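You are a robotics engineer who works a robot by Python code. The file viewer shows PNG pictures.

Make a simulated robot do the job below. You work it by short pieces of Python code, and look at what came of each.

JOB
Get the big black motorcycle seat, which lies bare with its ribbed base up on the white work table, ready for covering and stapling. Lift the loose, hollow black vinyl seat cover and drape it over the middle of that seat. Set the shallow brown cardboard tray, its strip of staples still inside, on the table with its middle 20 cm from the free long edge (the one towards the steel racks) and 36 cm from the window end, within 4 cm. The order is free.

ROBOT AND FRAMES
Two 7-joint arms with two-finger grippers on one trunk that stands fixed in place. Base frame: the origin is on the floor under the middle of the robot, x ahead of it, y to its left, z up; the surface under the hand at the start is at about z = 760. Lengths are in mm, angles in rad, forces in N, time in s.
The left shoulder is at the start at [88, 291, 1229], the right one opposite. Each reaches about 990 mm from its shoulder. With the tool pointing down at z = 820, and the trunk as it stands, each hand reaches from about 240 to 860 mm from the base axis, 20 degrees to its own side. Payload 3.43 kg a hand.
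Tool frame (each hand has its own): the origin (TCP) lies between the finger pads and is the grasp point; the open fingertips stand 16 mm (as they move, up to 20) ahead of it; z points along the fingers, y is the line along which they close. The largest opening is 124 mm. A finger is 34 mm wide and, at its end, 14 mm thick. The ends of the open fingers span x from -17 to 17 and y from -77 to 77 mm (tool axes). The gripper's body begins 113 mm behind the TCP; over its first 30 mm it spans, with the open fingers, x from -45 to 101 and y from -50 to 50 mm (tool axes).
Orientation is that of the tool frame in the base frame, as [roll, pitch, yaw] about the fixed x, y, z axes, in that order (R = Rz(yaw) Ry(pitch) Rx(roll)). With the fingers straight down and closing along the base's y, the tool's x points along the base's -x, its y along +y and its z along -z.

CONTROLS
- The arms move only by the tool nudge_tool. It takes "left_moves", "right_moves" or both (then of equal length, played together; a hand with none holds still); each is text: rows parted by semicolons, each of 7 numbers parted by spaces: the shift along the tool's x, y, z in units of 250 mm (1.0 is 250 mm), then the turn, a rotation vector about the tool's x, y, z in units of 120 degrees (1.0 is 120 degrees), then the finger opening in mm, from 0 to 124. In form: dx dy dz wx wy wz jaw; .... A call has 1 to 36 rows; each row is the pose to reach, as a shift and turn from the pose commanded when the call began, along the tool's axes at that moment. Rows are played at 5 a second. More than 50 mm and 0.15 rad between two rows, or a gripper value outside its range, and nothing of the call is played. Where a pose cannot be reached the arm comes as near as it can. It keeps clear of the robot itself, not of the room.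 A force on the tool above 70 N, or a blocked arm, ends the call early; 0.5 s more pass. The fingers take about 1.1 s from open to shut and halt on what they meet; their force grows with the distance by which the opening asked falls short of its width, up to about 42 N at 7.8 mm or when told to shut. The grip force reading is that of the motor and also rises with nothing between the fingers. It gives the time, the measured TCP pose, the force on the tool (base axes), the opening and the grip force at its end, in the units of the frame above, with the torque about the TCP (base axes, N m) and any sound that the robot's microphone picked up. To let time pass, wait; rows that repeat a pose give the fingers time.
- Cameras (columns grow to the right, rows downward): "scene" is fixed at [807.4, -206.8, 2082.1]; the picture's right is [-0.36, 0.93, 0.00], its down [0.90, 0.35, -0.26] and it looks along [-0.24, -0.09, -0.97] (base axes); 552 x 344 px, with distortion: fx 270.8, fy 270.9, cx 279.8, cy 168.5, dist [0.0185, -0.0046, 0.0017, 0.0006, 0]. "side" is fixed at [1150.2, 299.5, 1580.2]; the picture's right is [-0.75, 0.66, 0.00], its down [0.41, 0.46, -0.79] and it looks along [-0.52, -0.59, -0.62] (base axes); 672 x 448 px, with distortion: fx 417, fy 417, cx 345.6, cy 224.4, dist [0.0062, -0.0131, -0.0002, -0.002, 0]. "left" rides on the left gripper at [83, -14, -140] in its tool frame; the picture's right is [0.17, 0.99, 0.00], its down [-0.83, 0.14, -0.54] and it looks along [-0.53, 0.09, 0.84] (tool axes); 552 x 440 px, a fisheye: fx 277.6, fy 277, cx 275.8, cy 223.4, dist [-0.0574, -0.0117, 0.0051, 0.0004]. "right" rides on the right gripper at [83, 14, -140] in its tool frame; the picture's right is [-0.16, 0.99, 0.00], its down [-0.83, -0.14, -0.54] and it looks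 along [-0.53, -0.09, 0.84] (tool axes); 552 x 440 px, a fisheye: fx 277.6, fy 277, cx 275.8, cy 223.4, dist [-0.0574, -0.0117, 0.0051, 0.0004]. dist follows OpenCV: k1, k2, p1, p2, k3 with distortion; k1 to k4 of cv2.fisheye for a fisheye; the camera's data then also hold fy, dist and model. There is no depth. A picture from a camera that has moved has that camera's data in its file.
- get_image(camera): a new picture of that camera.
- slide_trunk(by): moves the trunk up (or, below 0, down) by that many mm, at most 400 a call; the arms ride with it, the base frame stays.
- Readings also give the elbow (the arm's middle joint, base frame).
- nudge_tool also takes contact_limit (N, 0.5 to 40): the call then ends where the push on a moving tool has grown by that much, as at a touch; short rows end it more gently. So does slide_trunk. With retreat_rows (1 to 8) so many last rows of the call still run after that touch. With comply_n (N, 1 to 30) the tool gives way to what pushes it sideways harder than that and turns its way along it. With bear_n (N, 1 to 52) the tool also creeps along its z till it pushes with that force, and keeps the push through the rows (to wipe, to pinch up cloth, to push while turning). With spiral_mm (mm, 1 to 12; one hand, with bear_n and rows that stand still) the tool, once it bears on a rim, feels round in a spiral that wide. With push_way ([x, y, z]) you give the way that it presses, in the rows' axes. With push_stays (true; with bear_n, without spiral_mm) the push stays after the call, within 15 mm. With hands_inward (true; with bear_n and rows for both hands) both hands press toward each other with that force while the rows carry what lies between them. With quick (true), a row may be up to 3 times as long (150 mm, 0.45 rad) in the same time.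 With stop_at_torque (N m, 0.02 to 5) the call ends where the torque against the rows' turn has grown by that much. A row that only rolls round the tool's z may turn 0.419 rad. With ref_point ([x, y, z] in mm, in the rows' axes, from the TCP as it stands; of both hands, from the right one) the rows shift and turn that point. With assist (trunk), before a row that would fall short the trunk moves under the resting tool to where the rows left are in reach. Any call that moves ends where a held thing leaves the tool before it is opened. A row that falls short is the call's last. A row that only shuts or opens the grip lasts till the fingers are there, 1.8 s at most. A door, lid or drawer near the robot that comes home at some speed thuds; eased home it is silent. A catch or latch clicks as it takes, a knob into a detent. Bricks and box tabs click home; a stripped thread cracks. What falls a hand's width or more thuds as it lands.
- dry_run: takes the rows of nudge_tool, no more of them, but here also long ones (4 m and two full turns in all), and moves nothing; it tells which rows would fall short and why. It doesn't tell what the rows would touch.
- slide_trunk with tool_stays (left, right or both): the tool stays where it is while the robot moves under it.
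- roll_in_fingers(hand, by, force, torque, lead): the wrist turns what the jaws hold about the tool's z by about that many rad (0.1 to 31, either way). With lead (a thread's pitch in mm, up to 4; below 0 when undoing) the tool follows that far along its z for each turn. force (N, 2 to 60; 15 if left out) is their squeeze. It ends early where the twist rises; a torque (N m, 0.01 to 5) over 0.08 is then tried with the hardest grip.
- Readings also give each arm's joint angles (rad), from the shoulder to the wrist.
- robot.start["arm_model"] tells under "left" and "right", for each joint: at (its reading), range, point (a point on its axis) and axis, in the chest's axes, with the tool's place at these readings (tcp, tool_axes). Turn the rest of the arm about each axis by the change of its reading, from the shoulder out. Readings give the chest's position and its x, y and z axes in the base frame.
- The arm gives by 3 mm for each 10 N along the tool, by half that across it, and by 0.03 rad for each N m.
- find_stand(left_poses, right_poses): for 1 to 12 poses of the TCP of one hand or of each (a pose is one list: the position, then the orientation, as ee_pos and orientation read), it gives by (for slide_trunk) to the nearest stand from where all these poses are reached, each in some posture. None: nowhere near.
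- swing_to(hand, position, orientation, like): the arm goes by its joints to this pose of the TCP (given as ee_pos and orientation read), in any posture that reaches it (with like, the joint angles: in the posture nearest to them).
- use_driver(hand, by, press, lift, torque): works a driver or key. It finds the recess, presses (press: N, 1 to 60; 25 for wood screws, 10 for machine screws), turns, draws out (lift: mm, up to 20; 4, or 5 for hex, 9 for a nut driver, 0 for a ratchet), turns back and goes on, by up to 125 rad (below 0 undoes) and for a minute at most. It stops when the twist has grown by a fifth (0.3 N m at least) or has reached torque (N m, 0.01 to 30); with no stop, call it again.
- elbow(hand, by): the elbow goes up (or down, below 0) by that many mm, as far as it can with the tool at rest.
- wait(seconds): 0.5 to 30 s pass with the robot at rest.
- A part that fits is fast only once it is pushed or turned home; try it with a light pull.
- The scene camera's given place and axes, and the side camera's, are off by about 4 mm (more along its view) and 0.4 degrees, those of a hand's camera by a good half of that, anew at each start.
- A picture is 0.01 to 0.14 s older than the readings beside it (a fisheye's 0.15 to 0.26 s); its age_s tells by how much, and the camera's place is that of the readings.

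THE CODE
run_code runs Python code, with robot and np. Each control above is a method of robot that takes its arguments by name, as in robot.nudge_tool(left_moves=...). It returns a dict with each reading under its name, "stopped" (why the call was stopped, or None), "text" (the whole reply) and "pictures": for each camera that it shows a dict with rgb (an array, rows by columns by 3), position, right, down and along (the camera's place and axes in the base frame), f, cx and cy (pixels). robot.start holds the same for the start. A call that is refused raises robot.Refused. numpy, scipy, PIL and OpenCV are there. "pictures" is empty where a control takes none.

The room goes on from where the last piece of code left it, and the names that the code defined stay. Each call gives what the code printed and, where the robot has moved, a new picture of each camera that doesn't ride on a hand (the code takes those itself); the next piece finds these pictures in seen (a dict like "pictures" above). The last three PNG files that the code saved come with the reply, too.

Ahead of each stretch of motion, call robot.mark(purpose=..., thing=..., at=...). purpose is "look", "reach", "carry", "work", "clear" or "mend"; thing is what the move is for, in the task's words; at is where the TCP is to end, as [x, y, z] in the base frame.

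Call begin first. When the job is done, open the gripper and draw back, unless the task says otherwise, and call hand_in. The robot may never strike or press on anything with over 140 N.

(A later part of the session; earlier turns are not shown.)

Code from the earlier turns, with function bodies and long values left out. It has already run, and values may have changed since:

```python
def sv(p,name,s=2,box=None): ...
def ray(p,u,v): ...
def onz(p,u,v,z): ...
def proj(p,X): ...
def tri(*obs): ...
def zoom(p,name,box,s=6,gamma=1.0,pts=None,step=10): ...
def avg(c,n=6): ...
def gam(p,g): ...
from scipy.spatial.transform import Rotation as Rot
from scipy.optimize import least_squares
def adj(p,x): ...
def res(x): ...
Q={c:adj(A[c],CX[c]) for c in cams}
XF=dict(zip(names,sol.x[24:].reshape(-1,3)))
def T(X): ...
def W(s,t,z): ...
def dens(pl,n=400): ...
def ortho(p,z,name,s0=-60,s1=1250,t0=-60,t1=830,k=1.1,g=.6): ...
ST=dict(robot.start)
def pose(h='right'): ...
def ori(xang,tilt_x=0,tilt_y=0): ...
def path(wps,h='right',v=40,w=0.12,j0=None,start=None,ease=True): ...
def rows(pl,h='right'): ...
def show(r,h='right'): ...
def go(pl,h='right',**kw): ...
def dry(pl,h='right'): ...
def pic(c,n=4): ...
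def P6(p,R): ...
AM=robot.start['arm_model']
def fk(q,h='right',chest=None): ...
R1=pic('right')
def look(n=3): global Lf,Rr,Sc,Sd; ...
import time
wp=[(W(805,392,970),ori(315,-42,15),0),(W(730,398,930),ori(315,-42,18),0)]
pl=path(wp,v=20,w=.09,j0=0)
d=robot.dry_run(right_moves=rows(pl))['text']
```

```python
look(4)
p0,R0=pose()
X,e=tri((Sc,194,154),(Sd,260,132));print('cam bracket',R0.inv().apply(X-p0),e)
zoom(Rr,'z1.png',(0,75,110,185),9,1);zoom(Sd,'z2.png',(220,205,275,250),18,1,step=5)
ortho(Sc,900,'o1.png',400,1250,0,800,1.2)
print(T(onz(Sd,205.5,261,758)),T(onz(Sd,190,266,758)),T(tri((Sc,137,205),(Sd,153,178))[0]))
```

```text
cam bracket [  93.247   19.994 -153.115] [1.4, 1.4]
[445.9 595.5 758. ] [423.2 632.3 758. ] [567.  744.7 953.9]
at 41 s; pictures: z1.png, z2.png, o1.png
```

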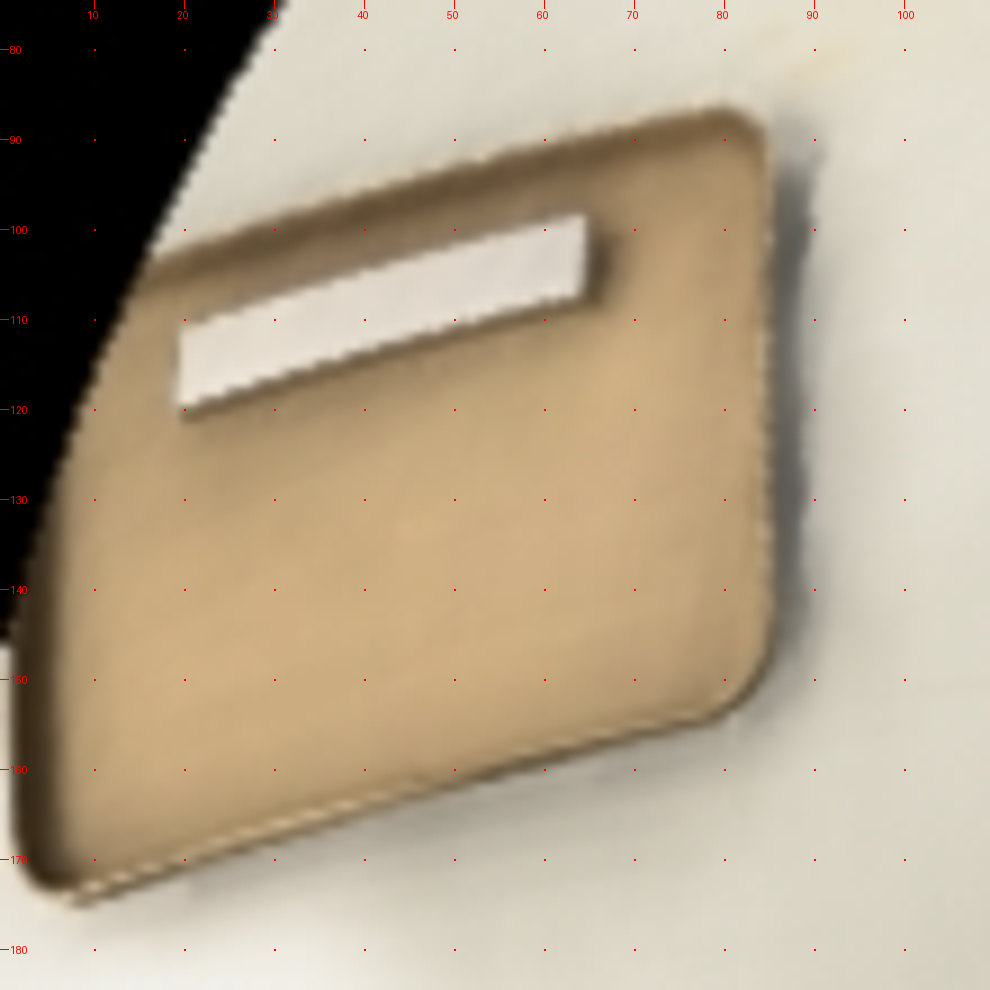

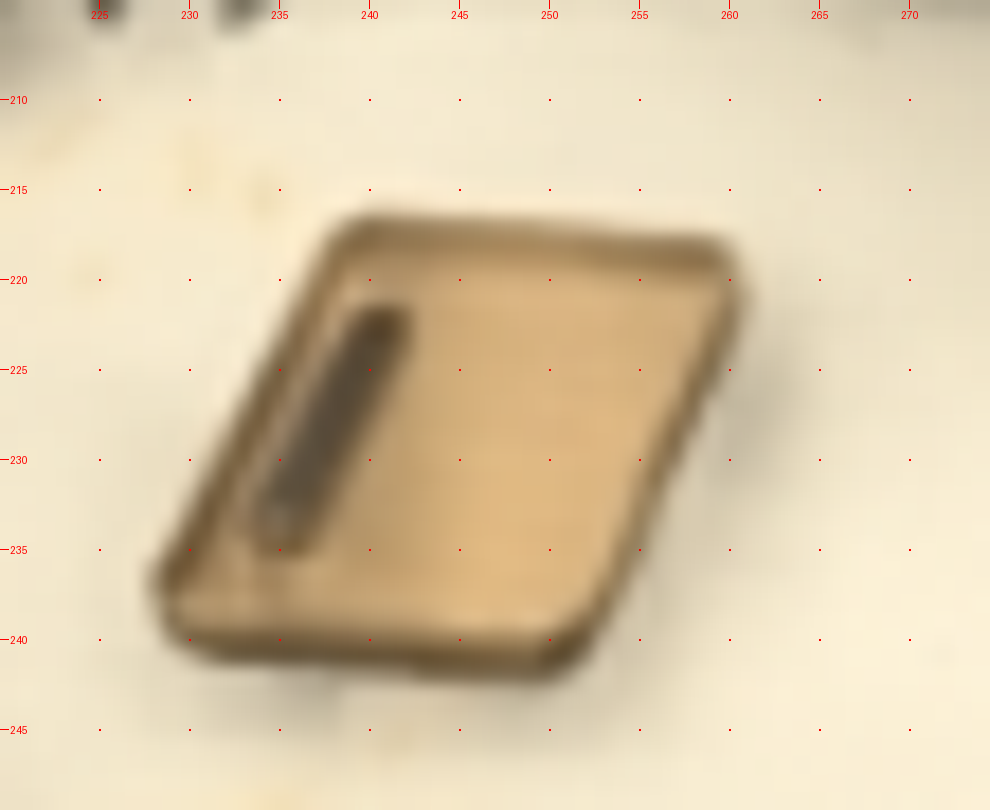

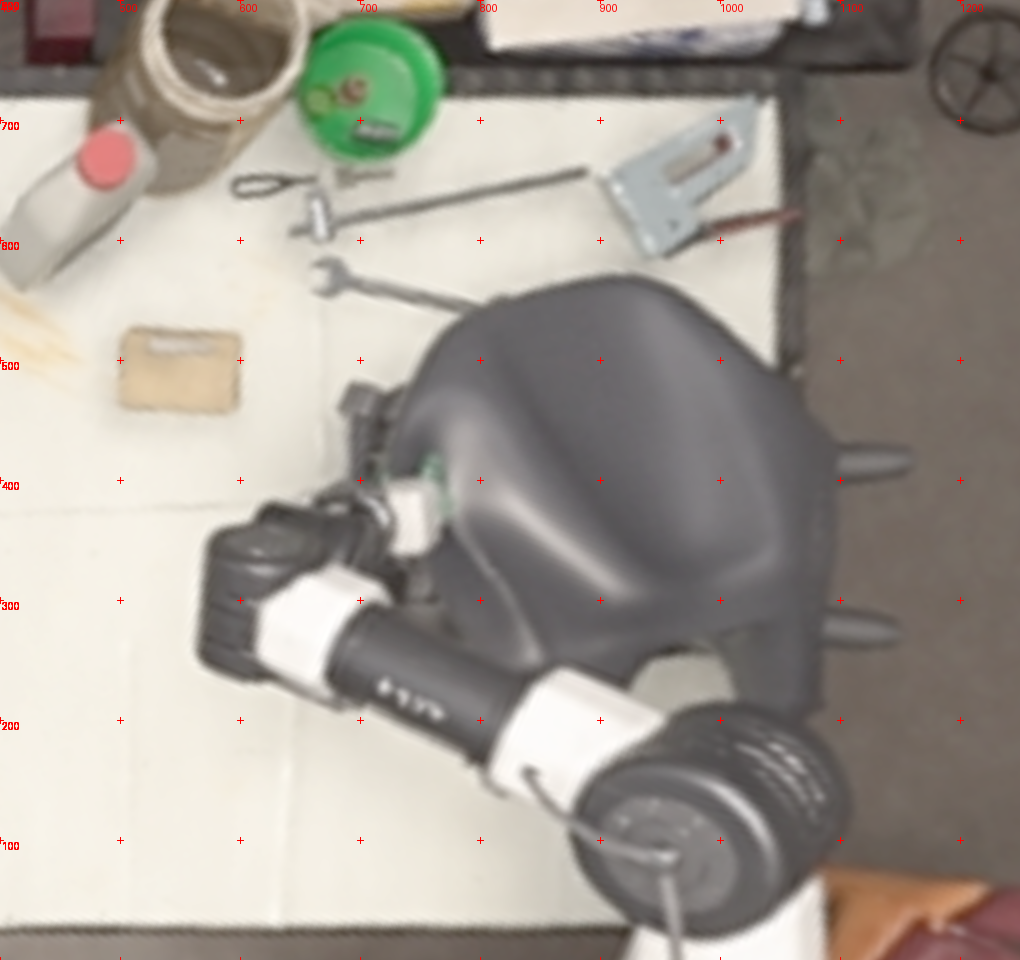

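```python
for z in [766,770,774]:
    print(z)
    print(' Rr',[tuple(T(onz(Rr,u,v,z))[:2].tolist()) for u,v in [(20,101.7),(75,86.8),(85.5,95),(86,140),(75,155.8),(12,174.3),(.6,160)]])
    print(' Sd',[tuple(T(onz(Sd,u,v,z))[:2].tolist()) for u,v in [(228.8,234),(237,219),(242,216.3),(257,217.3),(260.5,222),(253.5,238),(240,239.5)]])
    print(' R0',[tuple(T(onz(Q['right'],u,v,z))[:2].tolist()) for u,v in [(268,251),(243,235),(242,225.5),(252,213.5),(262,212),(288,230),(282,245.7)]])
print(T(tri((Rr,42,109),(Sd,238,227.5),(Q['right'],259.8,238.5))[0]))
print('lugF',T(tri((Rr,189,156.5),(Q['side'],273.9,180.8),(Q['right'],227.6,199.8))[0]),proj(Rr,XF['lugF']))
TR=W(591,516,779)
for xa in [223,43]:
    Rt=ori(xa)
    print(xa,robot.find_stand(right_poses=[P6(TR,Rt)])['text'])
    for dz in [120,160,200,260]:
        print(dz,end=' ');dry([(p0-R0.apply([0,0,70]),R0,50),(TR+[0,0,dz],Rt,95)])
```

```text
766
 Rr [(553.8, 557.6), (626.1, 553.5), (639.0, 540.1), (636.7, 489.5), (622.1, 476.4), (540.3, 480.9), (525.3, 501.0)]
 Sd [(559.0, 559.2), (634.2, 554.2), (649.2, 542.0), (647.0, 492.7), (623.5, 476.1), (545.0, 479.8), (535.7, 518.5)]
 R0 [(551.0, 560.5), (628.6, 555.3), (645.2, 533.1), (643.8, 491.4), (627.2, 474.7), (548.7, 479.9), (532.3, 526.3)]
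770
 Rr [(554.9, 555.9), (626.3, 551.8), (638.9, 538.6), (636.7, 488.7), (622.3, 475.8), (541.6, 480.3), (526.8, 500.0)]
 Sd [(554.3, 557.1), (629.2, 552.2), (644.1, 540.0), (641.8, 491.0), (618.5, 474.5), (540.4, 478.1), (531.1, 516.6)]
 R0 [(552.8, 557.8), (629.8, 552.7), (646.3, 530.7), (644.9, 489.2), (628.4, 472.6), (550.4, 477.8), (534.2, 523.9)]
774
 Rr [(556.0, 554.2), (626.4, 550.1), (638.9, 537.2), (636.7, 487.9), (622.5, 475.2), (542.9, 479.6), (528.3, 499.0)]
 Sd [(549.6, 555.1), (624.1, 550.1), (638.9, 538.0), (636.7, 489.3), (613.5, 472.8), (535.8, 476.5), (526.5, 514.8)]
 R0 [(554.5, 555.1), (631.0, 550.0), (647.3, 528.2), (645.9, 487.1), (629.6, 470.6), (552.2, 475.7), (536.1, 521.5)]
[587.9 538.1 768.8]
lugF [719.3 442.7 857.6] [[197.846 153.137]]
223 by: -300.0
120 right hand would fall short: row 1, 2 (row 1: joint 2, 5 at its end (1 is at the shoulder); short by 33.0 mm and 0.0 rad; another posture of the arm reaches the last pose; with assist the robot looks for a place from which the rows are in reach)
160 right hand would fall short: row 1, 2 (row 1: joint 2, 5 at its end (1 is at the shoulder); short by 33.0 mm and 0.0 rad; another posture of the arm reaches the last pose; with assist the robot looks for a place from which the rows are in reach)
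200 right hand would fall short: row 1, 2 (row 1: joint 2, 5 at its end (1 is at the shoulder); short by 33.0 mm and 0.0 rad; another posture of the arm reaches the last pose; with assist the robot looks for a place from which the rows are in reach)
260 right hand would fall short: row 1, 2 (row 1: joint 2, 5 at its end (1 is at the shoulder); short by 33.0 mm and 0.0 rad; another posture of the arm reaches the last pose; with assist the robot looks for a place from which the rows are in reach)
43 by: -300.0
120 right hand would fall short: row 1, 2 (row 1: joint 2, 5 at its end (1 is at the shoulder); short by 33.0 mm and 0.0 rad; another posture of the arm reaches the last pose; with assist the robot looks for a place from which the rows are in reach)
160 right hand would fall short: row 1, 2 (row 1: joint 2, 5 at its end (1 is at the shoulder); short by 33.0 mm and 0.0 rad; another posture of the arm reaches the last pose; with assist the robot looks for a place from which the rows are in reach)
200 right hand would fall short: row 1, 2 (row 1: joint 2, 5 at its end (1 is at the shoulder); short by 33.0 mm and 0.0 rad; another posture of the arm reaches the last pose; with assist the robot looks for a place from which the rows are in reach)
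260 right hand would fall short: row 1, 2 (row 1: joint 2, 5 at its end (1 is at the shoulder); short by 33.0 mm and 0.0 rad; another posture of the arm reaches the last pose; with assist the robot looks for a place from which the rows are in reach)
at 41 s; pictures: scene, side
```

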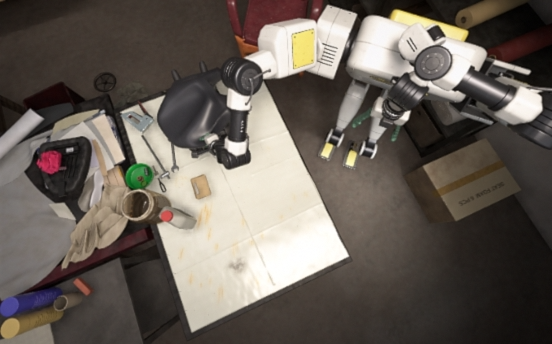

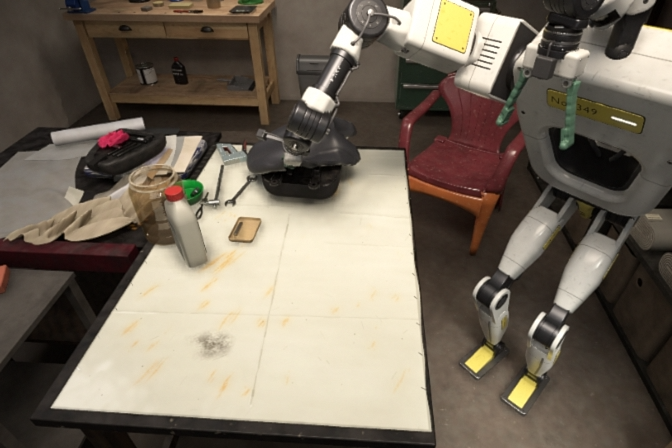

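```python
print(ST['chest position'],ST['chest axes'],ST['trunk travel left (down, up)'])
TR=W(586,515,780)
for xa,sg in [(222,1),(42,-1)]:
    for lx,ly in [(0,0),(2,0),(4,0),(2,5),(8,0)]:
        Rt=ori(xa,sg*lx,-sg*ly)
        print(xa,lx,ly,Rt.apply([0,0,1]),robot.find_stand(right_poses=[P6(TR,Rt)])['text'],robot.find_stand(right_poses=[P6(TR,Rt),P6(TR+[0,0,60],Rt),P6(W(345,195,780),Rt)])['text'])
for xa in [222,402]:
    sg=1 if xa==222 else -1
    wp=[(W(690,402,945),ori(315,-33,17),45),(W(640,440,1010),ori((315*2+xa)/3,-12,12),70),(W(586,500,1090),ori(xa,sg*4),96)]
    pl=path(wp,j0=40);print(len(pl));dry(pl)
```

```text
[71.6, -0.9, 1239.8] [[0.851, 0.0, -0.5251], [0.0, 1.0, -0.0001], [0.5251, 0.0001, 0.851]] [-385.0, 206.0]
222 0 0 [ 0.  0. -1.] by: -300.0 by: None
222 2 0 [ 0.023 -0.026 -0.999] by: -300.0 by: -200.0
222 4 0 [ 0.047 -0.052 -0.998] by: -300.0 by: -200.0
222 2 5 [ 0.088  0.032 -0.996] by: -300.0 by: -200.0
222 8 0 [ 0.093 -0.103 -0.99 ] by: -300.0 by: -200.0
42 0 0 [ 0.  0. -1.] by: -300.0 by: -200.0
42 2 0 [ 0.023 -0.026 -0.999] by: -300.0 by: -200.0
42 4 0 [ 0.047 -0.052 -0.998] by: -300.0 by: -200.0
42 2 5 [ 0.088  0.032 -0.996] by: -300.0 by: -300.0
42 8 0 [ 0.093 -0.103 -0.99 ] by: -300.0 by: -200.0
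18
right hand would fall short: row 9, 10, 11, 12, 13, 14, 15, 16, 17, 18 (row 9: joint 2, 5 at its end (1 is at the shoulder); short by 15.0 mm and 0.122 rad; another posture of the arm reaches the last pose; with assist the robot looks for a place from which the rows are in reach)
16
right hand would fall short: row 14, 15, 16 (row 14: joint 2 at its end (1 is at the shoulder); short by 14.0 mm and 0.122 rad; another posture of the arm reaches the last pose; with assist the robot looks for a place from which the rows are in reach)
at 41 s; pictures: scene, side
```

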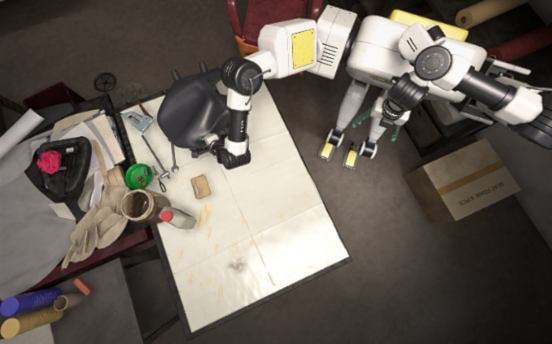

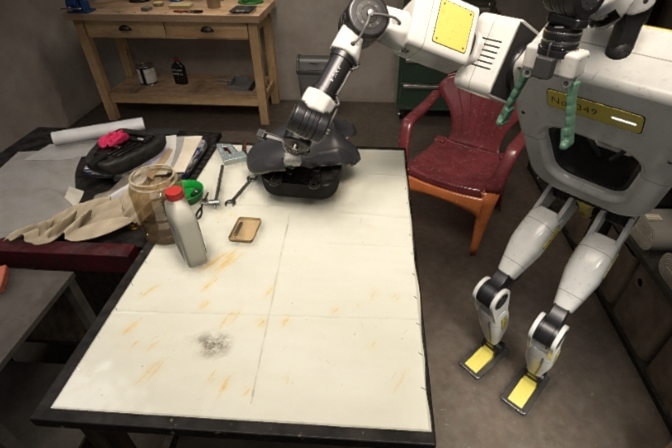

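```python
rng_=np.array(AM['right']['range'])
def ik(p,R,q0,chest=None,wq=0.02):
    Rm=R.as_matrix()
    def f(q):
        a,b,_=fk(q,chest=chest)
        return np.r_[a-p,300*Rot.from_matrix(b@Rm.T).as_rotvec(),wq*(q-q0)]
    s=least_squares(f,np.clip(q0,rng_[:,0]+.02,rng_[:,1]-.02),bounds=(rng_[:,0]+.01,rng_[:,1]-.01),max_nfev=60)
    return s.x,np.linalg.norm(s.fun[:6])
rs=np.random.RandomState(0)
qc=np.array(ST['right_joint angles'])
for dz in [-150,-200,-300]:
    ch=(np.array(ST['chest position'])+[0,0,dz],np.array(ST['chest axes']))
    print(dz)
    for i in range(7):
        q0=qc if i==0 else rs.uniform(rng_[:,0],rng_[:,1])
        q,e=ik(TR,ori(42,-2),q0,ch)
        print('  ',q,round(e,1),fk(q,chest=ch)[2][3].round())
```

```text
-150
   [-0.743  2.556  0.313  0.658 -0.78   0.925 -1.93 ] 21.4 [ 411. -496. 1138.]
   [-0.743  2.556  0.313  0.658 -0.78   0.925 -1.93 ] 21.4 [ 411. -496. 1138.]
   [ 1.832  0.561  0.21   0.356 -0.654 -1.667  2.465] 0.0 [ 406. -502. 1017.]
   [ 1.995  0.446  0.091  0.092  0.703 -1.497  1.253] 0.0 [ 436. -460. 1067.]
   [ 1.703  0.487  0.198  0.612 -0.013 -1.78   1.899] 0.0 [ 409. -478.  971.]
   [ 2.25   0.532 -2.556  0.358 -1.163  0.85  -2.305] 23.2 [ 430. -472. 1096.]
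   [ 1.991  0.445  0.089  0.1    0.706 -1.502  1.25 ] 0.0 [ 436. -460. 1065.]
-200
   [-0.652  2.556  0.316  0.68  -0.889  0.933 -2.01 ] 25.8 [ 404. -496. 1118.]
   [ 2.106  0.64  -0.332  0.104 -1.456 -1.236 -2.992] 37.8 [ 404. -513. 1054.]
   [ 2.341  0.535 -2.556  0.381 -1.261  0.834 -2.371] 27.5 [ 426. -473. 1076.]
   [ 1.767  0.499  0.181  0.635 -0.052 -1.862  1.93 ] 0.0 [ 414. -481.  942.]
   [ 2.131  0.354  2.556  0.045 -1.456  1.997 -2.576] 101.1 [ 444. -442. 1005.]
   [ 2.402  0.484  2.556  0.521  0.95   1.038 -0.44 ] 16.4 [ 415. -487. 1095.]
   [ 2.341  0.535 -2.556  0.381 -1.261  0.834 -2.371] 27.5 [ 426. -473. 1076.]
-300
   [-0.486  2.556  0.353  0.699 -1.116  0.914 -2.177] 42.9 [ 385. -495. 1069.]
   [ 2.218  0.707 -2.556  0.045  1.456  1.997  0.056] 90.8 [ 394. -528.  931.]
   [ 2.208  0.61   0.203  0.085 -1.456 -1.84  -2.992] 45.8 [ 396. -518.  987.]
   [ 2.253  0.373  2.556  0.045 -1.456  1.997 -2.604] 63.6 [ 441. -449.  948.]
   [ 2.106  0.485 -0.166  0.294  0.594 -1.864  1.358] 0.0 [ 432. -467.  955.]
   [ 2.595  0.461  2.556  0.597  0.92   1.167 -0.484] 24.1 [ 401. -479. 1058.]
   [-0.829  2.556 -0.064  0.06   0.659  1.645 -0.665] 2.6 [ 408. -506.  958.]
at 41 s; pictures: none, as the robot has not moved
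```

```python
for xa,sg,q7 in [(42,-1,1.9),(222,1,-1.2)]:
  for dz in [0,-50,-100,-150,-200]:
    ch=(np.array(ST['chest position'])+[0,0,dz],np.array(ST['chest axes']))
    q0=np.array([1.5,.49,.2,.6,0,-1.6,q7]);print(xa,dz)
    for p in [TR,TR+[0,0,80],W(345,195,840),W(345,195,780)]:
        q,e=ik(p,ori(xa,sg*1),q0,ch);q0=q
        print('  ',q,round(e,1),T(fk(q,chest=ch)[2][3]).round())
```

```text
42 0
   [ 1.714  0.488  0.195  0.173  0.    -1.348  1.886] 9.8 [ 678.  167. 1124.]
   [ 1.751  0.527  0.183  0.316 -0.306 -1.549  2.159] 0.0 [ 689.  174. 1139.]
   [ 1.164 -0.024 -0.058  1.441  0.    -1.997  2.469] 24.5 [591. -25. 933.]
   [ 1.119 -0.007 -0.099  1.389  0.093 -1.945  2.41 ] 0.0 [604. -31. 922.]
42 -50
   [ 1.789  0.5    0.16   0.173  0.    -1.434  1.885] 0.4 [ 676.  173. 1099.]
   [ 1.825  0.557  0.185  0.315 -0.539 -1.624  2.364] 0.0 [ 696.  181. 1114.]
   [ 1.206 -0.026 -0.055  1.458  0.    -1.997  2.468] 56.0 [582. -16. 894.]
   [ 1.156 -0.024 -0.058  1.437  0.    -1.997  2.469] 18.0 [593. -26. 881.]
42 -100
   [ 1.702  0.487  0.202  0.473 -0.008 -1.657  1.892] 0.0 [ 678.  166. 1020.]
   [ 1.792  0.517  0.243  0.527 -0.333 -1.806  2.169] 0.0 [ 685.  176. 1051.]
   [ 1.261 -0.028 -0.053  1.458  0.    -1.997  2.467] 86.1 [571.  -6. 858.]
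   [ 1.197 -0.025 -0.056  1.455  0.    -1.997  2.468] 49.8 [584. -18. 841.]
42 -150
   [ 1.732  0.492  0.189  0.559 -0.01  -1.77   1.893] 0.0 [678. 169. 980.]
   [ 1.849  0.512  0.179  0.57  -0.146 -1.889  2.008] 0.0 [ 678.  178. 1020.]
   [ 1.941 -0.018  0.239  0.339 -0.643 -1.997  2.992] 120.0 [ 502.   80. 1040.]
   [ 1.249 -0.027 -0.054  1.46   0.    -1.997  2.467] 80.2 [573.  -8. 805.]
42 -200
   [ 1.794  0.502  0.162  0.586 -0.014 -1.853  1.897] 0.0 [677. 174. 951.]
   [ 1.955  0.522  0.134  0.518 -0.155 -1.931  2.017] 0.0 [ 677.  182. 1005.]
   [ 2.166  0.015  0.208  0.045 -0.62  -1.955  2.992] 118.7 [ 512.   88. 1077.]
   [ 2.074  0.02   0.155  0.045 -0.64  -1.853  2.992] 119.6 [ 510.   90. 1042.]
222 0
   [ 1.714  0.488  0.195  0.173  0.    -1.348 -1.256] 9.8 [ 678.  167. 1124.]
   [ 1.747  0.526  0.185  0.323 -0.3   -1.552 -0.988] 0.0 [ 689.  174. 1138.]
   [ 1.599 -0.048  0.434  0.564 -1.456 -1.997  0.548] 61.1 [ 524.   51. 1062.]
   [ 1.177 -0.153  0.291  1.313 -0.799 -1.997 -0.14 ] 0.0 [563. -51. 938.]
222 -50
   [ 1.789  0.5    0.16   0.173  0.    -1.434 -1.256] 0.3 [ 676.  173. 1099.]
   [ 1.82   0.555  0.19   0.324 -0.534 -1.629 -0.783] 0.0 [ 695.  181. 1113.]
   [ 1.945  0.061  0.021  0.045 -1.456 -1.611  0.664] 72.0 [ 520.   97. 1143.]
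   [ 1.912  0.057 -0.505  0.045 -1.456 -1.08   0.704] 62.5 [ 508.   83. 1126.]
222 -100
   [ 1.702  0.488  0.204  0.473 -0.026 -1.657 -1.234] 0.0 [ 679.  166. 1020.]
   [ 1.785  0.513  0.238  0.54  -0.294 -1.81  -1.006] 0.0 [ 684.  175. 1049.]
   [ 1.983  0.044  0.401  0.045 -1.456 -1.997  0.673] 76.5 [ 523.  101. 1105.]
   [ 1.938  0.063 -0.058  0.045 -1.456 -1.531  0.666] 70.7 [ 518.   95. 1090.]
222 -150
   [ 1.732  0.493  0.194  0.559 -0.028 -1.77  -1.232] 0.0 [678. 169. 980.]
   [ 1.849  0.512  0.183  0.57  -0.157 -1.889 -1.124] 0.0 [ 678.  178. 1020.]
   [ 2.043  0.044  0.405  0.045 -1.456 -1.997  0.672] 83.1 [ 522.  102. 1078.]
   [ 1.974  0.049  0.329  0.045 -1.456 -1.924  0.669] 75.8 [ 523.  101. 1052.]
222 -200
   [ 1.794  0.503  0.167  0.586 -0.032 -1.853 -1.229] 0.0 [677. 174. 951.]
   [ 1.949  0.519  0.098  0.531 -0.044 -1.934 -1.22 ] 0.0 [ 675.  181. 1003.]
   [ 2.11   0.043  0.404  0.045 -1.41  -1.997  0.63 ] 94.4 [ 523.  101. 1054.]
   [ 2.031  0.044  0.404  0.045 -1.456 -1.997  0.672] 81.3 [ 522.  102. 1023.]
at 41 s; pictures: none, as the robot has not moved
```

```python
for x in [760,800,820,840,860,880,900,930,960,1000,1050]:
    print(x,robot.find_stand(right_poses=[P6(np.array([x,-290,780]),ori(42))])['text'])
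for dz in [0,-50,-100,-150]:
    ch=(np.array(ST['chest position'])+[0,0,dz],np.array(ST['chest axes']))
    for lx,ly in [(2,0),(4,0),(6,0),(3,6),(3,-6),(3,12)]:
        q,e=ik(TR,ori(42,-lx,ly),np.array([-0.743,2.556,0.313,0.658,-0.78,0.925,-1.93]),ch)
        print(dz,lx,ly,q,round(e,1))
```

```text
760 by: -300.0
800 by: -300.0
820 by: -300.0
840 by: None
860 by: -300.0
880 by: None
900 by: None
930 by: None
960 by: None
1000 by: None
1050 by: None
0 2 0 [-1.039  2.556  0.341  0.555 -0.459  0.855 -1.71 ] 27.2
0 4 0 [-1.039  2.556  0.4    0.565 -0.54   0.792 -1.775] 22.7
0 6 0 [-1.042  2.556  0.453  0.569 -0.603  0.733 -1.825] 17.9
0 3 6 [-1.094  2.556  0.226  0.461 -0.142  0.955 -1.463] 6.4
0 3 -6 [-1.028  2.556  0.52   0.595 -0.761  0.675 -1.93 ] 42.3
0 3 12 [-1.116  2.51   0.302  0.448 -0.078  0.951 -1.469] 0.0
-50 2 0 [-0.938  2.556  0.325  0.595 -0.562  0.886 -1.778] 21.9
-50 4 0 [-0.94   2.556  0.382  0.6   -0.639  0.824 -1.836] 17.2
-50 6 0 [-0.944  2.556  0.434  0.6   -0.698  0.766 -1.882] 12.3
-50 3 6 [-0.973  2.556  0.221  0.531 -0.285  0.981 -1.567] 0.2
-50 3 -6 [-0.938  2.556  0.508  0.617 -0.857  0.699 -1.989] 37.2
-50 3 12 [-0.94   2.48   0.297  0.613 -0.245  0.917 -1.598] 0.0
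-100 2 0 [-0.839  2.556  0.317  0.63  -0.671  0.909 -1.852] 20.1
-100 4 0 [-0.843  2.556  0.371  0.629 -0.741  0.849 -1.905] 15.2
-100 6 0 [-0.849  2.556  0.422  0.626 -0.797  0.791 -1.946] 10.0
-100 3 6 [-0.842  2.548  0.205  0.619 -0.395  0.987 -1.647] 0.0
-100 3 -6 [-0.851  2.556  0.505  0.634 -0.959  0.715 -2.054] 35.1
-100 3 12 [-0.85   2.463  0.424  0.627 -0.56   0.914 -1.852] 0.0
-150 2 0 [-0.743  2.556  0.313  0.658 -0.78   0.925 -1.93 ] 21.4
-150 4 0 [-0.749  2.556  0.366  0.653 -0.845  0.866 -1.977] 16.3
-150 6 0 [-0.756  2.556  0.416  0.647 -0.897  0.809 -2.014] 10.9
-150 3 6 [-0.783  2.556  0.284  0.575 -0.657  1.024 -1.863] 0.0
-150 3 -6 [-0.767  2.556  0.511  0.644 -1.063  0.719 -2.126] 35.9
-150 3 12 [-0.758  2.468  0.424  0.634 -0.694  0.944 -1.942] 0.0
at 41 s; pictures: scene, side
```

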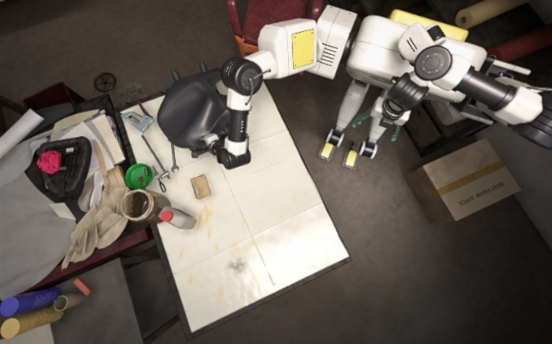

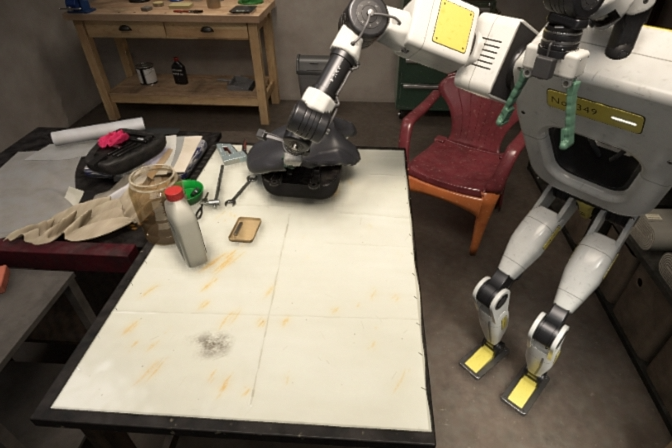

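```python
zoom(R1,'z1.png',(160,155,380,280),6,.6)
for dz in [0,-60,-120]:
    ch=(np.array(ST['chest position'])+[0,0,dz],np.array(ST['chest axes']))
    for lx,ly in [(0,8),(0,10),(0,12),(1,8),(1,10),(2,10)]:
        q,e=ik(TR,ori(42,-lx,ly),np.array([-0.743,2.556,0.313,0.658,-0.78,0.925,-1.93]),ch)
        q1,e1=ik(TR+[0,0,30],ori(42,-lx,ly),q,ch)
        q2,e2=ik(W(345,195,780),ori(42,-lx,ly),q1,ch)
        print(dz,lx,ly,q,round(e,1),round(e1,1),q2,round(e2,1))
```

```text
0 0 8 [-1.142  2.55   0.208  0.372 -0.004  1.045 -1.348] 9.0 0.9 [-1.142  2.556  1.37   1.396 -1.126 -0.067 -1.501] 9.9
0 0 10 [-1.142  2.532  0.245  0.382 -0.004  1.034 -1.371] 7.9 0.0 [-1.142  2.556  1.362  1.397 -1.099 -0.068 -1.501] 2.6
0 0 12 [-1.142  2.513  0.281  0.394 -0.003  1.023 -1.394] 7.1 0.0 [-1.065  2.556  1.21   1.438 -0.974 -0.016 -1.443] 0.0
0 1 8 [-1.142  2.552  0.203  0.375 -0.004  1.032 -1.348] 5.9 0.0 [-1.142  2.556  1.37   1.409 -1.127 -0.089 -1.492] 10.0
0 1 10 [-1.142  2.533  0.241  0.385 -0.003  1.021 -1.371] 4.9 0.0 [-1.142  2.556  1.361  1.41  -1.101 -0.091 -1.492] 2.7
0 2 10 [-1.142  2.535  0.237  0.387 -0.002  1.007 -1.371] 1.9 0.0 [-1.142  2.556  1.361  1.423 -1.102 -0.113 -1.484] 2.9
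-60 0 8 [-1.011  2.544  0.18   0.433 -0.109  1.108 -1.431] 0.0 0.0 [-1.132  2.556  1.554  1.403 -1.331 -0.091 -1.502] 2.1
-60 0 10 [-0.996  2.522  0.218  0.466 -0.128  1.081 -1.467] 0.0 0.0 [-0.965  2.556  1.243  1.477 -1.106  0.043 -1.4  ] 0.0
-60 0 12 [-0.983  2.498  0.24   0.498 -0.114  1.057 -1.475] 0.0 0.0 [-0.88   2.556  1.084  1.531 -0.96   0.085 -1.338] 0.0
-60 1 8 [-0.976  2.54   0.19   0.497 -0.166  1.053 -1.481] 0.0 0.0 [-1.134  2.556  1.557  1.416 -1.335 -0.113 -1.492] 2.2
-60 1 10 [-0.963  2.516  0.221  0.526 -0.168  1.029 -1.503] 0.0 0.0 [-0.969  2.556  1.252  1.488 -1.114  0.017 -1.394] 0.0
-60 2 10 [-0.936  2.51   0.228  0.577 -0.204  0.981 -1.535] 0.0 0.0 [-0.974  2.556  1.262  1.498 -1.124 -0.009 -1.388] 0.0
-120 0 8 [-0.876  2.547  0.244  0.494 -0.445  1.124 -1.709] 0.0 0.0 [-0.971  2.556  1.462  1.452 -1.355  0.03  -1.433] 0.0
-120 0 10 [-0.883  2.527  0.321  0.483 -0.525  1.105 -1.797] 0.0 0.0 [-0.81   2.556  1.173  1.534 -1.123  0.145 -1.337] 0.0
-120 0 12 [-0.88   2.503  0.376  0.495 -0.559  1.081 -1.844] 0.0 0.0 [-0.734  2.556  1.035  1.586 -0.986  0.175 -1.282] 0.0
-120 1 8 [-0.861  2.541  0.282  0.521 -0.519  1.074 -1.773] 0.0 0.0 [-0.984  2.556  1.487  1.461 -1.373 -0.002 -1.428] 0.0
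-120 1 10 [-0.866  2.518  0.355  0.516 -0.582  1.052 -1.847] 0.0 0.0 [-0.814  2.556  1.183  1.545 -1.133  0.12  -1.331] 0.0
-120 2 10 [-0.851  2.508  0.392  0.548 -0.633  0.998 -1.891] 0.0 0.0 [-0.819  2.556  1.194  1.555 -1.144  0.095 -1.325] 0.0
at 41 s; pictures: z1.png
```

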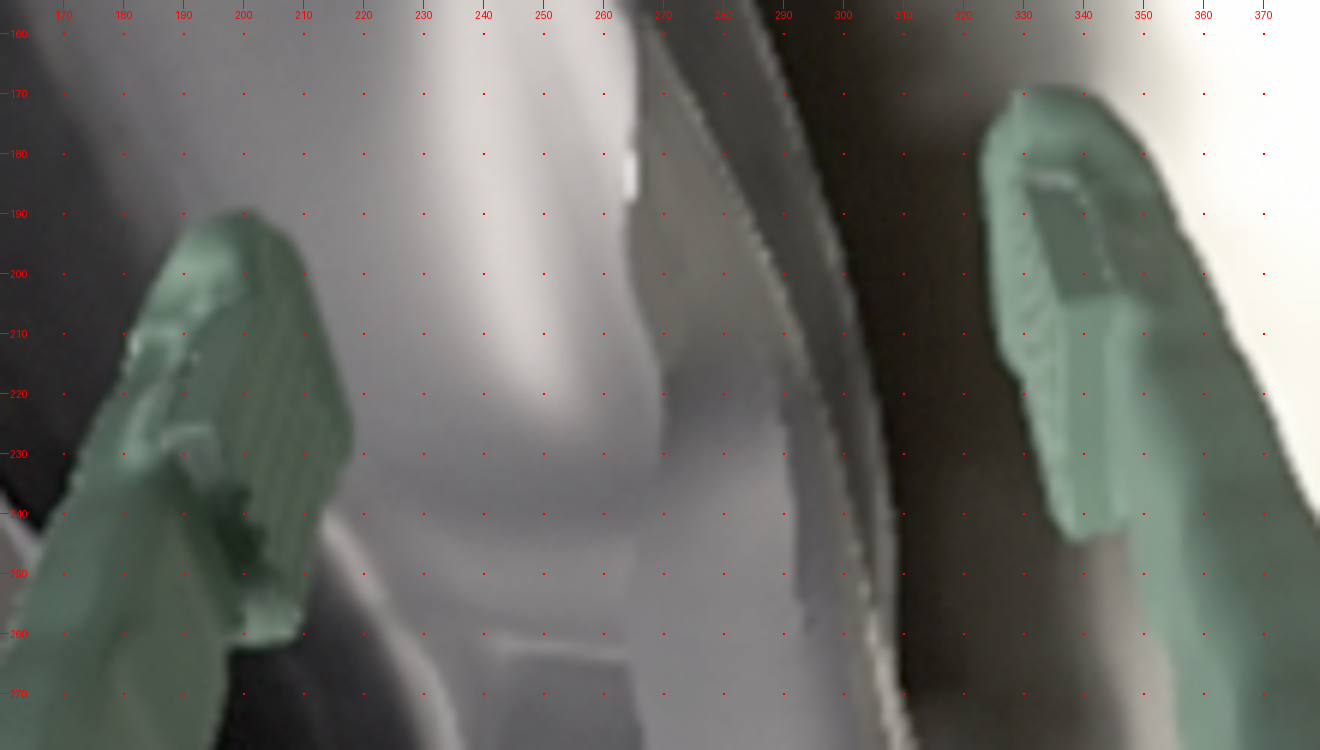

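```python
Rt=ori(402,0,9)
wp=[(W(700,398,957),ori(317,-34,18),48),(W(655,415,975),ori(330,-22,16),60),(W(605,475,975),ori(370,-7,13),85),(W(586,512,950),Rt,100)]
pl=[(p0,R0,44)]+path(wp,j0=44,v=30,w=.12);print(len(pl));dry(pl)
```

```text
17
every row is in reach
at 41 s; pictures: scene, side
```

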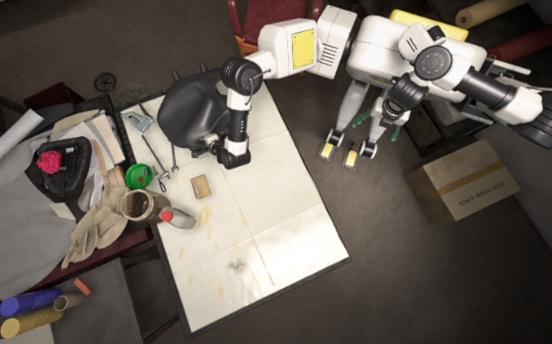

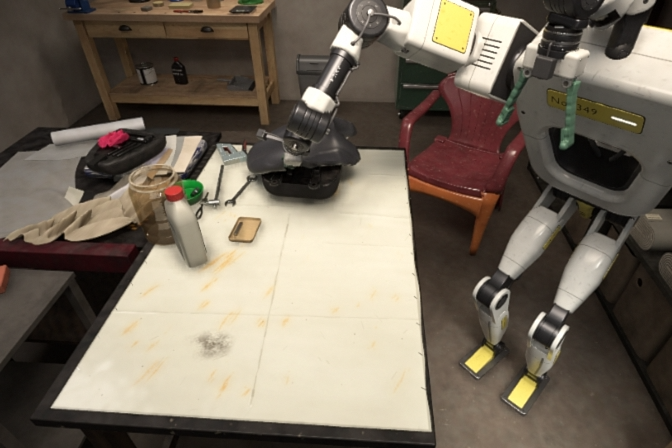

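```python
robot.mark(purpose='clear',thing='black vinyl seat cover',at=[float(x) for x in wp[1][0]])
go([(p0,R0,44)]+path(wp[:2],j0=44,v=26,w=.12))
Sa=pic('side',1);Ra=pic('right',1)
zoom(Sa,'z1.png',(225,70,395,240),6,.45,step=20);sv(gam(Ra,.6),'l.png',2)
```

```text
stopped None t 44.2
  ee_pos [603.1, -635.9, 975.8]
  orientation [2.75, -0.254, -0.415]
  ft_force [-0.3, -1.1, 0.5]
  torque [0.0, 0.01, -0.01]
  gripper_width 60.8
  grasp_force 0.1
  joint angles [-0.351, 2.412, 0.424, 1.511, -1.166, 0.105, -0.511]
  elbow [338.7, -539.5, 1389.2]
  table [653.2 415.5 975.8] []
at 44 s; pictures: scene, side, z1.png, l.png
```

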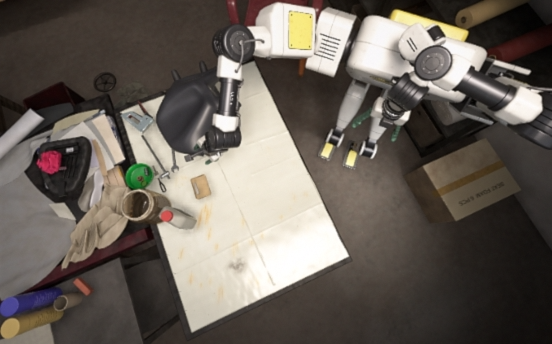

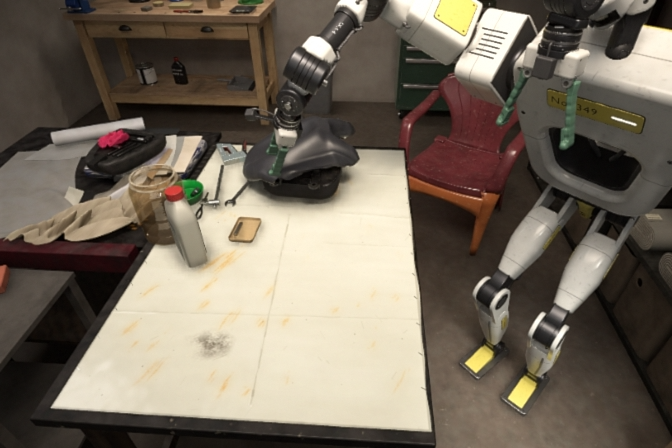

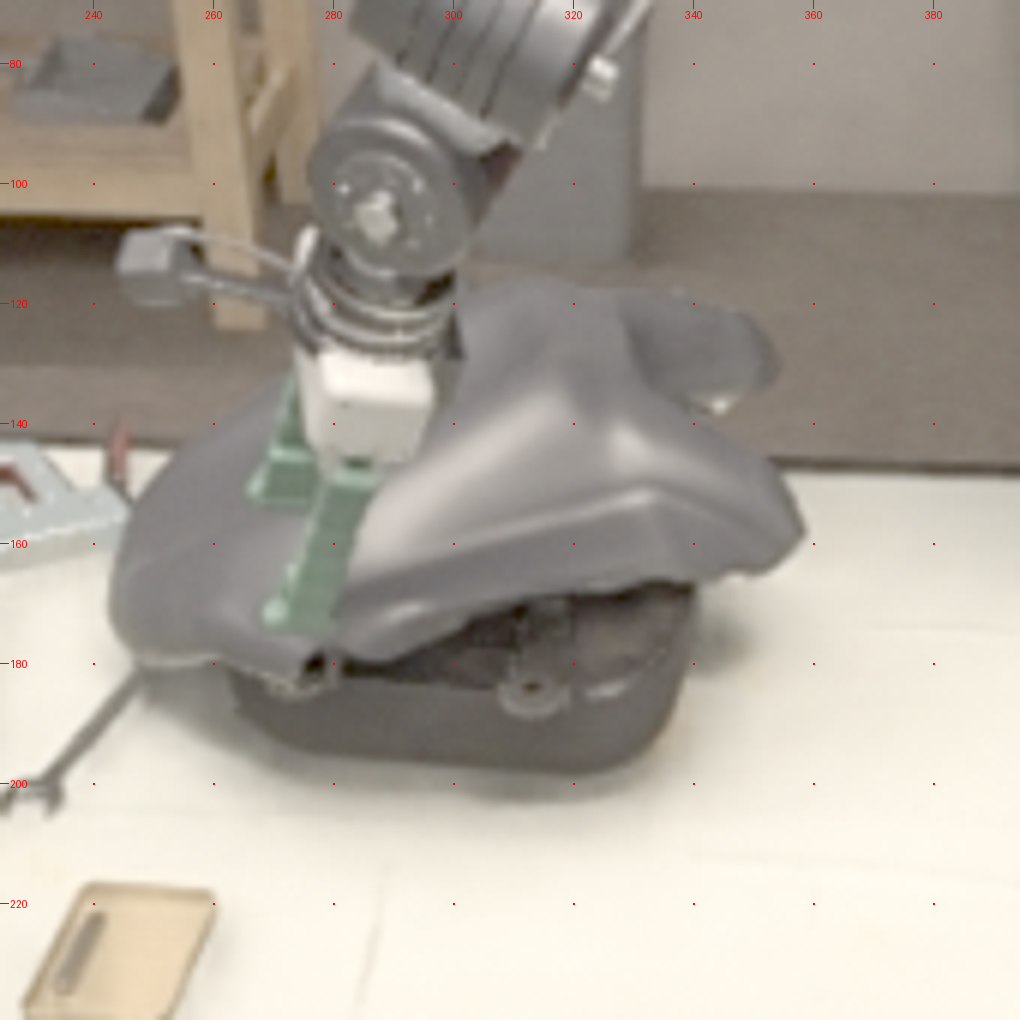

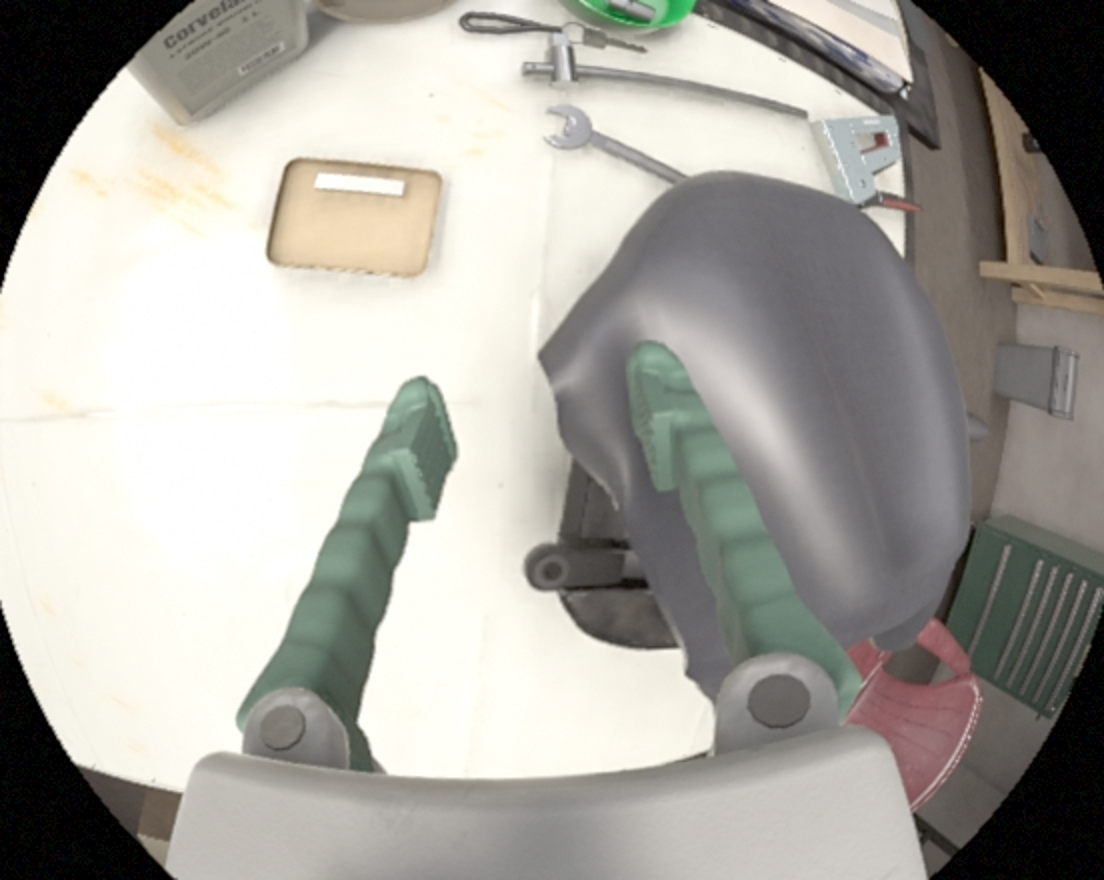

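```python
robot.mark(purpose='reach',thing='brown cardboard tray',at=[float(x) for x in TR])
pl=path([(W(605,475,975),ori(370,-7,13),85),(W(586,513,950),Rt,100)],v=30,w=.12)
d=robot.dry_run(right_moves=rows(pl))['text'];print(d)
if 'every row' in d:
    r=go(pl)
    if r['stopped'] is None:
        r=robot.slide_trunk(by=-110);ST.update(r);print(r['text'])
        look(3)
        sv(gam(Rr,.8),'l.png',2.5);zoom(Sd,'z1.png',(170,110,330,270),6,.6,step=20);zoom(Lf,'z2.png',(0,130,140,270),7,.6,step=20)
```

```text
every row is in reach
stopped None t 47.1
  ee_pos [720.0, -655.9, 953.1]
  orientation [3.14, -0.16, 0.731]
  ft_force [0.5, -0.2, 0.3]
  torque [0.0, -0.02, -0.01]
  gripper_width 98.8
  grasp_force 0.0
  joint angles [-0.742, 2.538, 0.195, 0.583, -0.478, 1.136, -1.724]
  elbow [405.3, -502.5, 1286.5]
  table [584.7 512.3 953.1] []
time: 49.0
left_ee_pos: [358.9, -33.1, 1094.1]
left_orientation: [-3.139, -0.033, -3.14]
left_ft_force: [-0.6, 0.1, -0.3]
left_torque: [0.01, 0.0, 0.04]
left_gripper_width: 123.9
left_grasp_force: 0.0
left_joint angles: [2.96, -0.003, -1.388, 1.855, -1.459, 0.789, -2.73]
left_elbow: [385.9, 257.7, 1389.6]
right_ee_pos: [720.9, -657.4, 842.3]
right_orientation: [3.135, -0.158, 0.729]
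right_ft_force: [0.0, -0.3, 0.4]
right_torque: [0.01, -0.01, -0.01]
right_gripper_width: 98.8
right_grasp_force: 0.1
right_joint angles: [-0.524, 2.532, -0.101, 0.822, 0.042, 1.038, -1.3]
right_elbow: [409.9, -513.3, 1221.9]
trunk travel left (down, up): [-275.0, 316.0]
chest position: [91.0, 0.8, 1139.0]
chest axes: [[0.8014, -0.0002, -0.5981], [0.0, 1.0, -0.0002], [0.5981, 0.0002, 0.8014]]
at 49 s; pictures: scene, side, l.png, z1.png, z2.png
```

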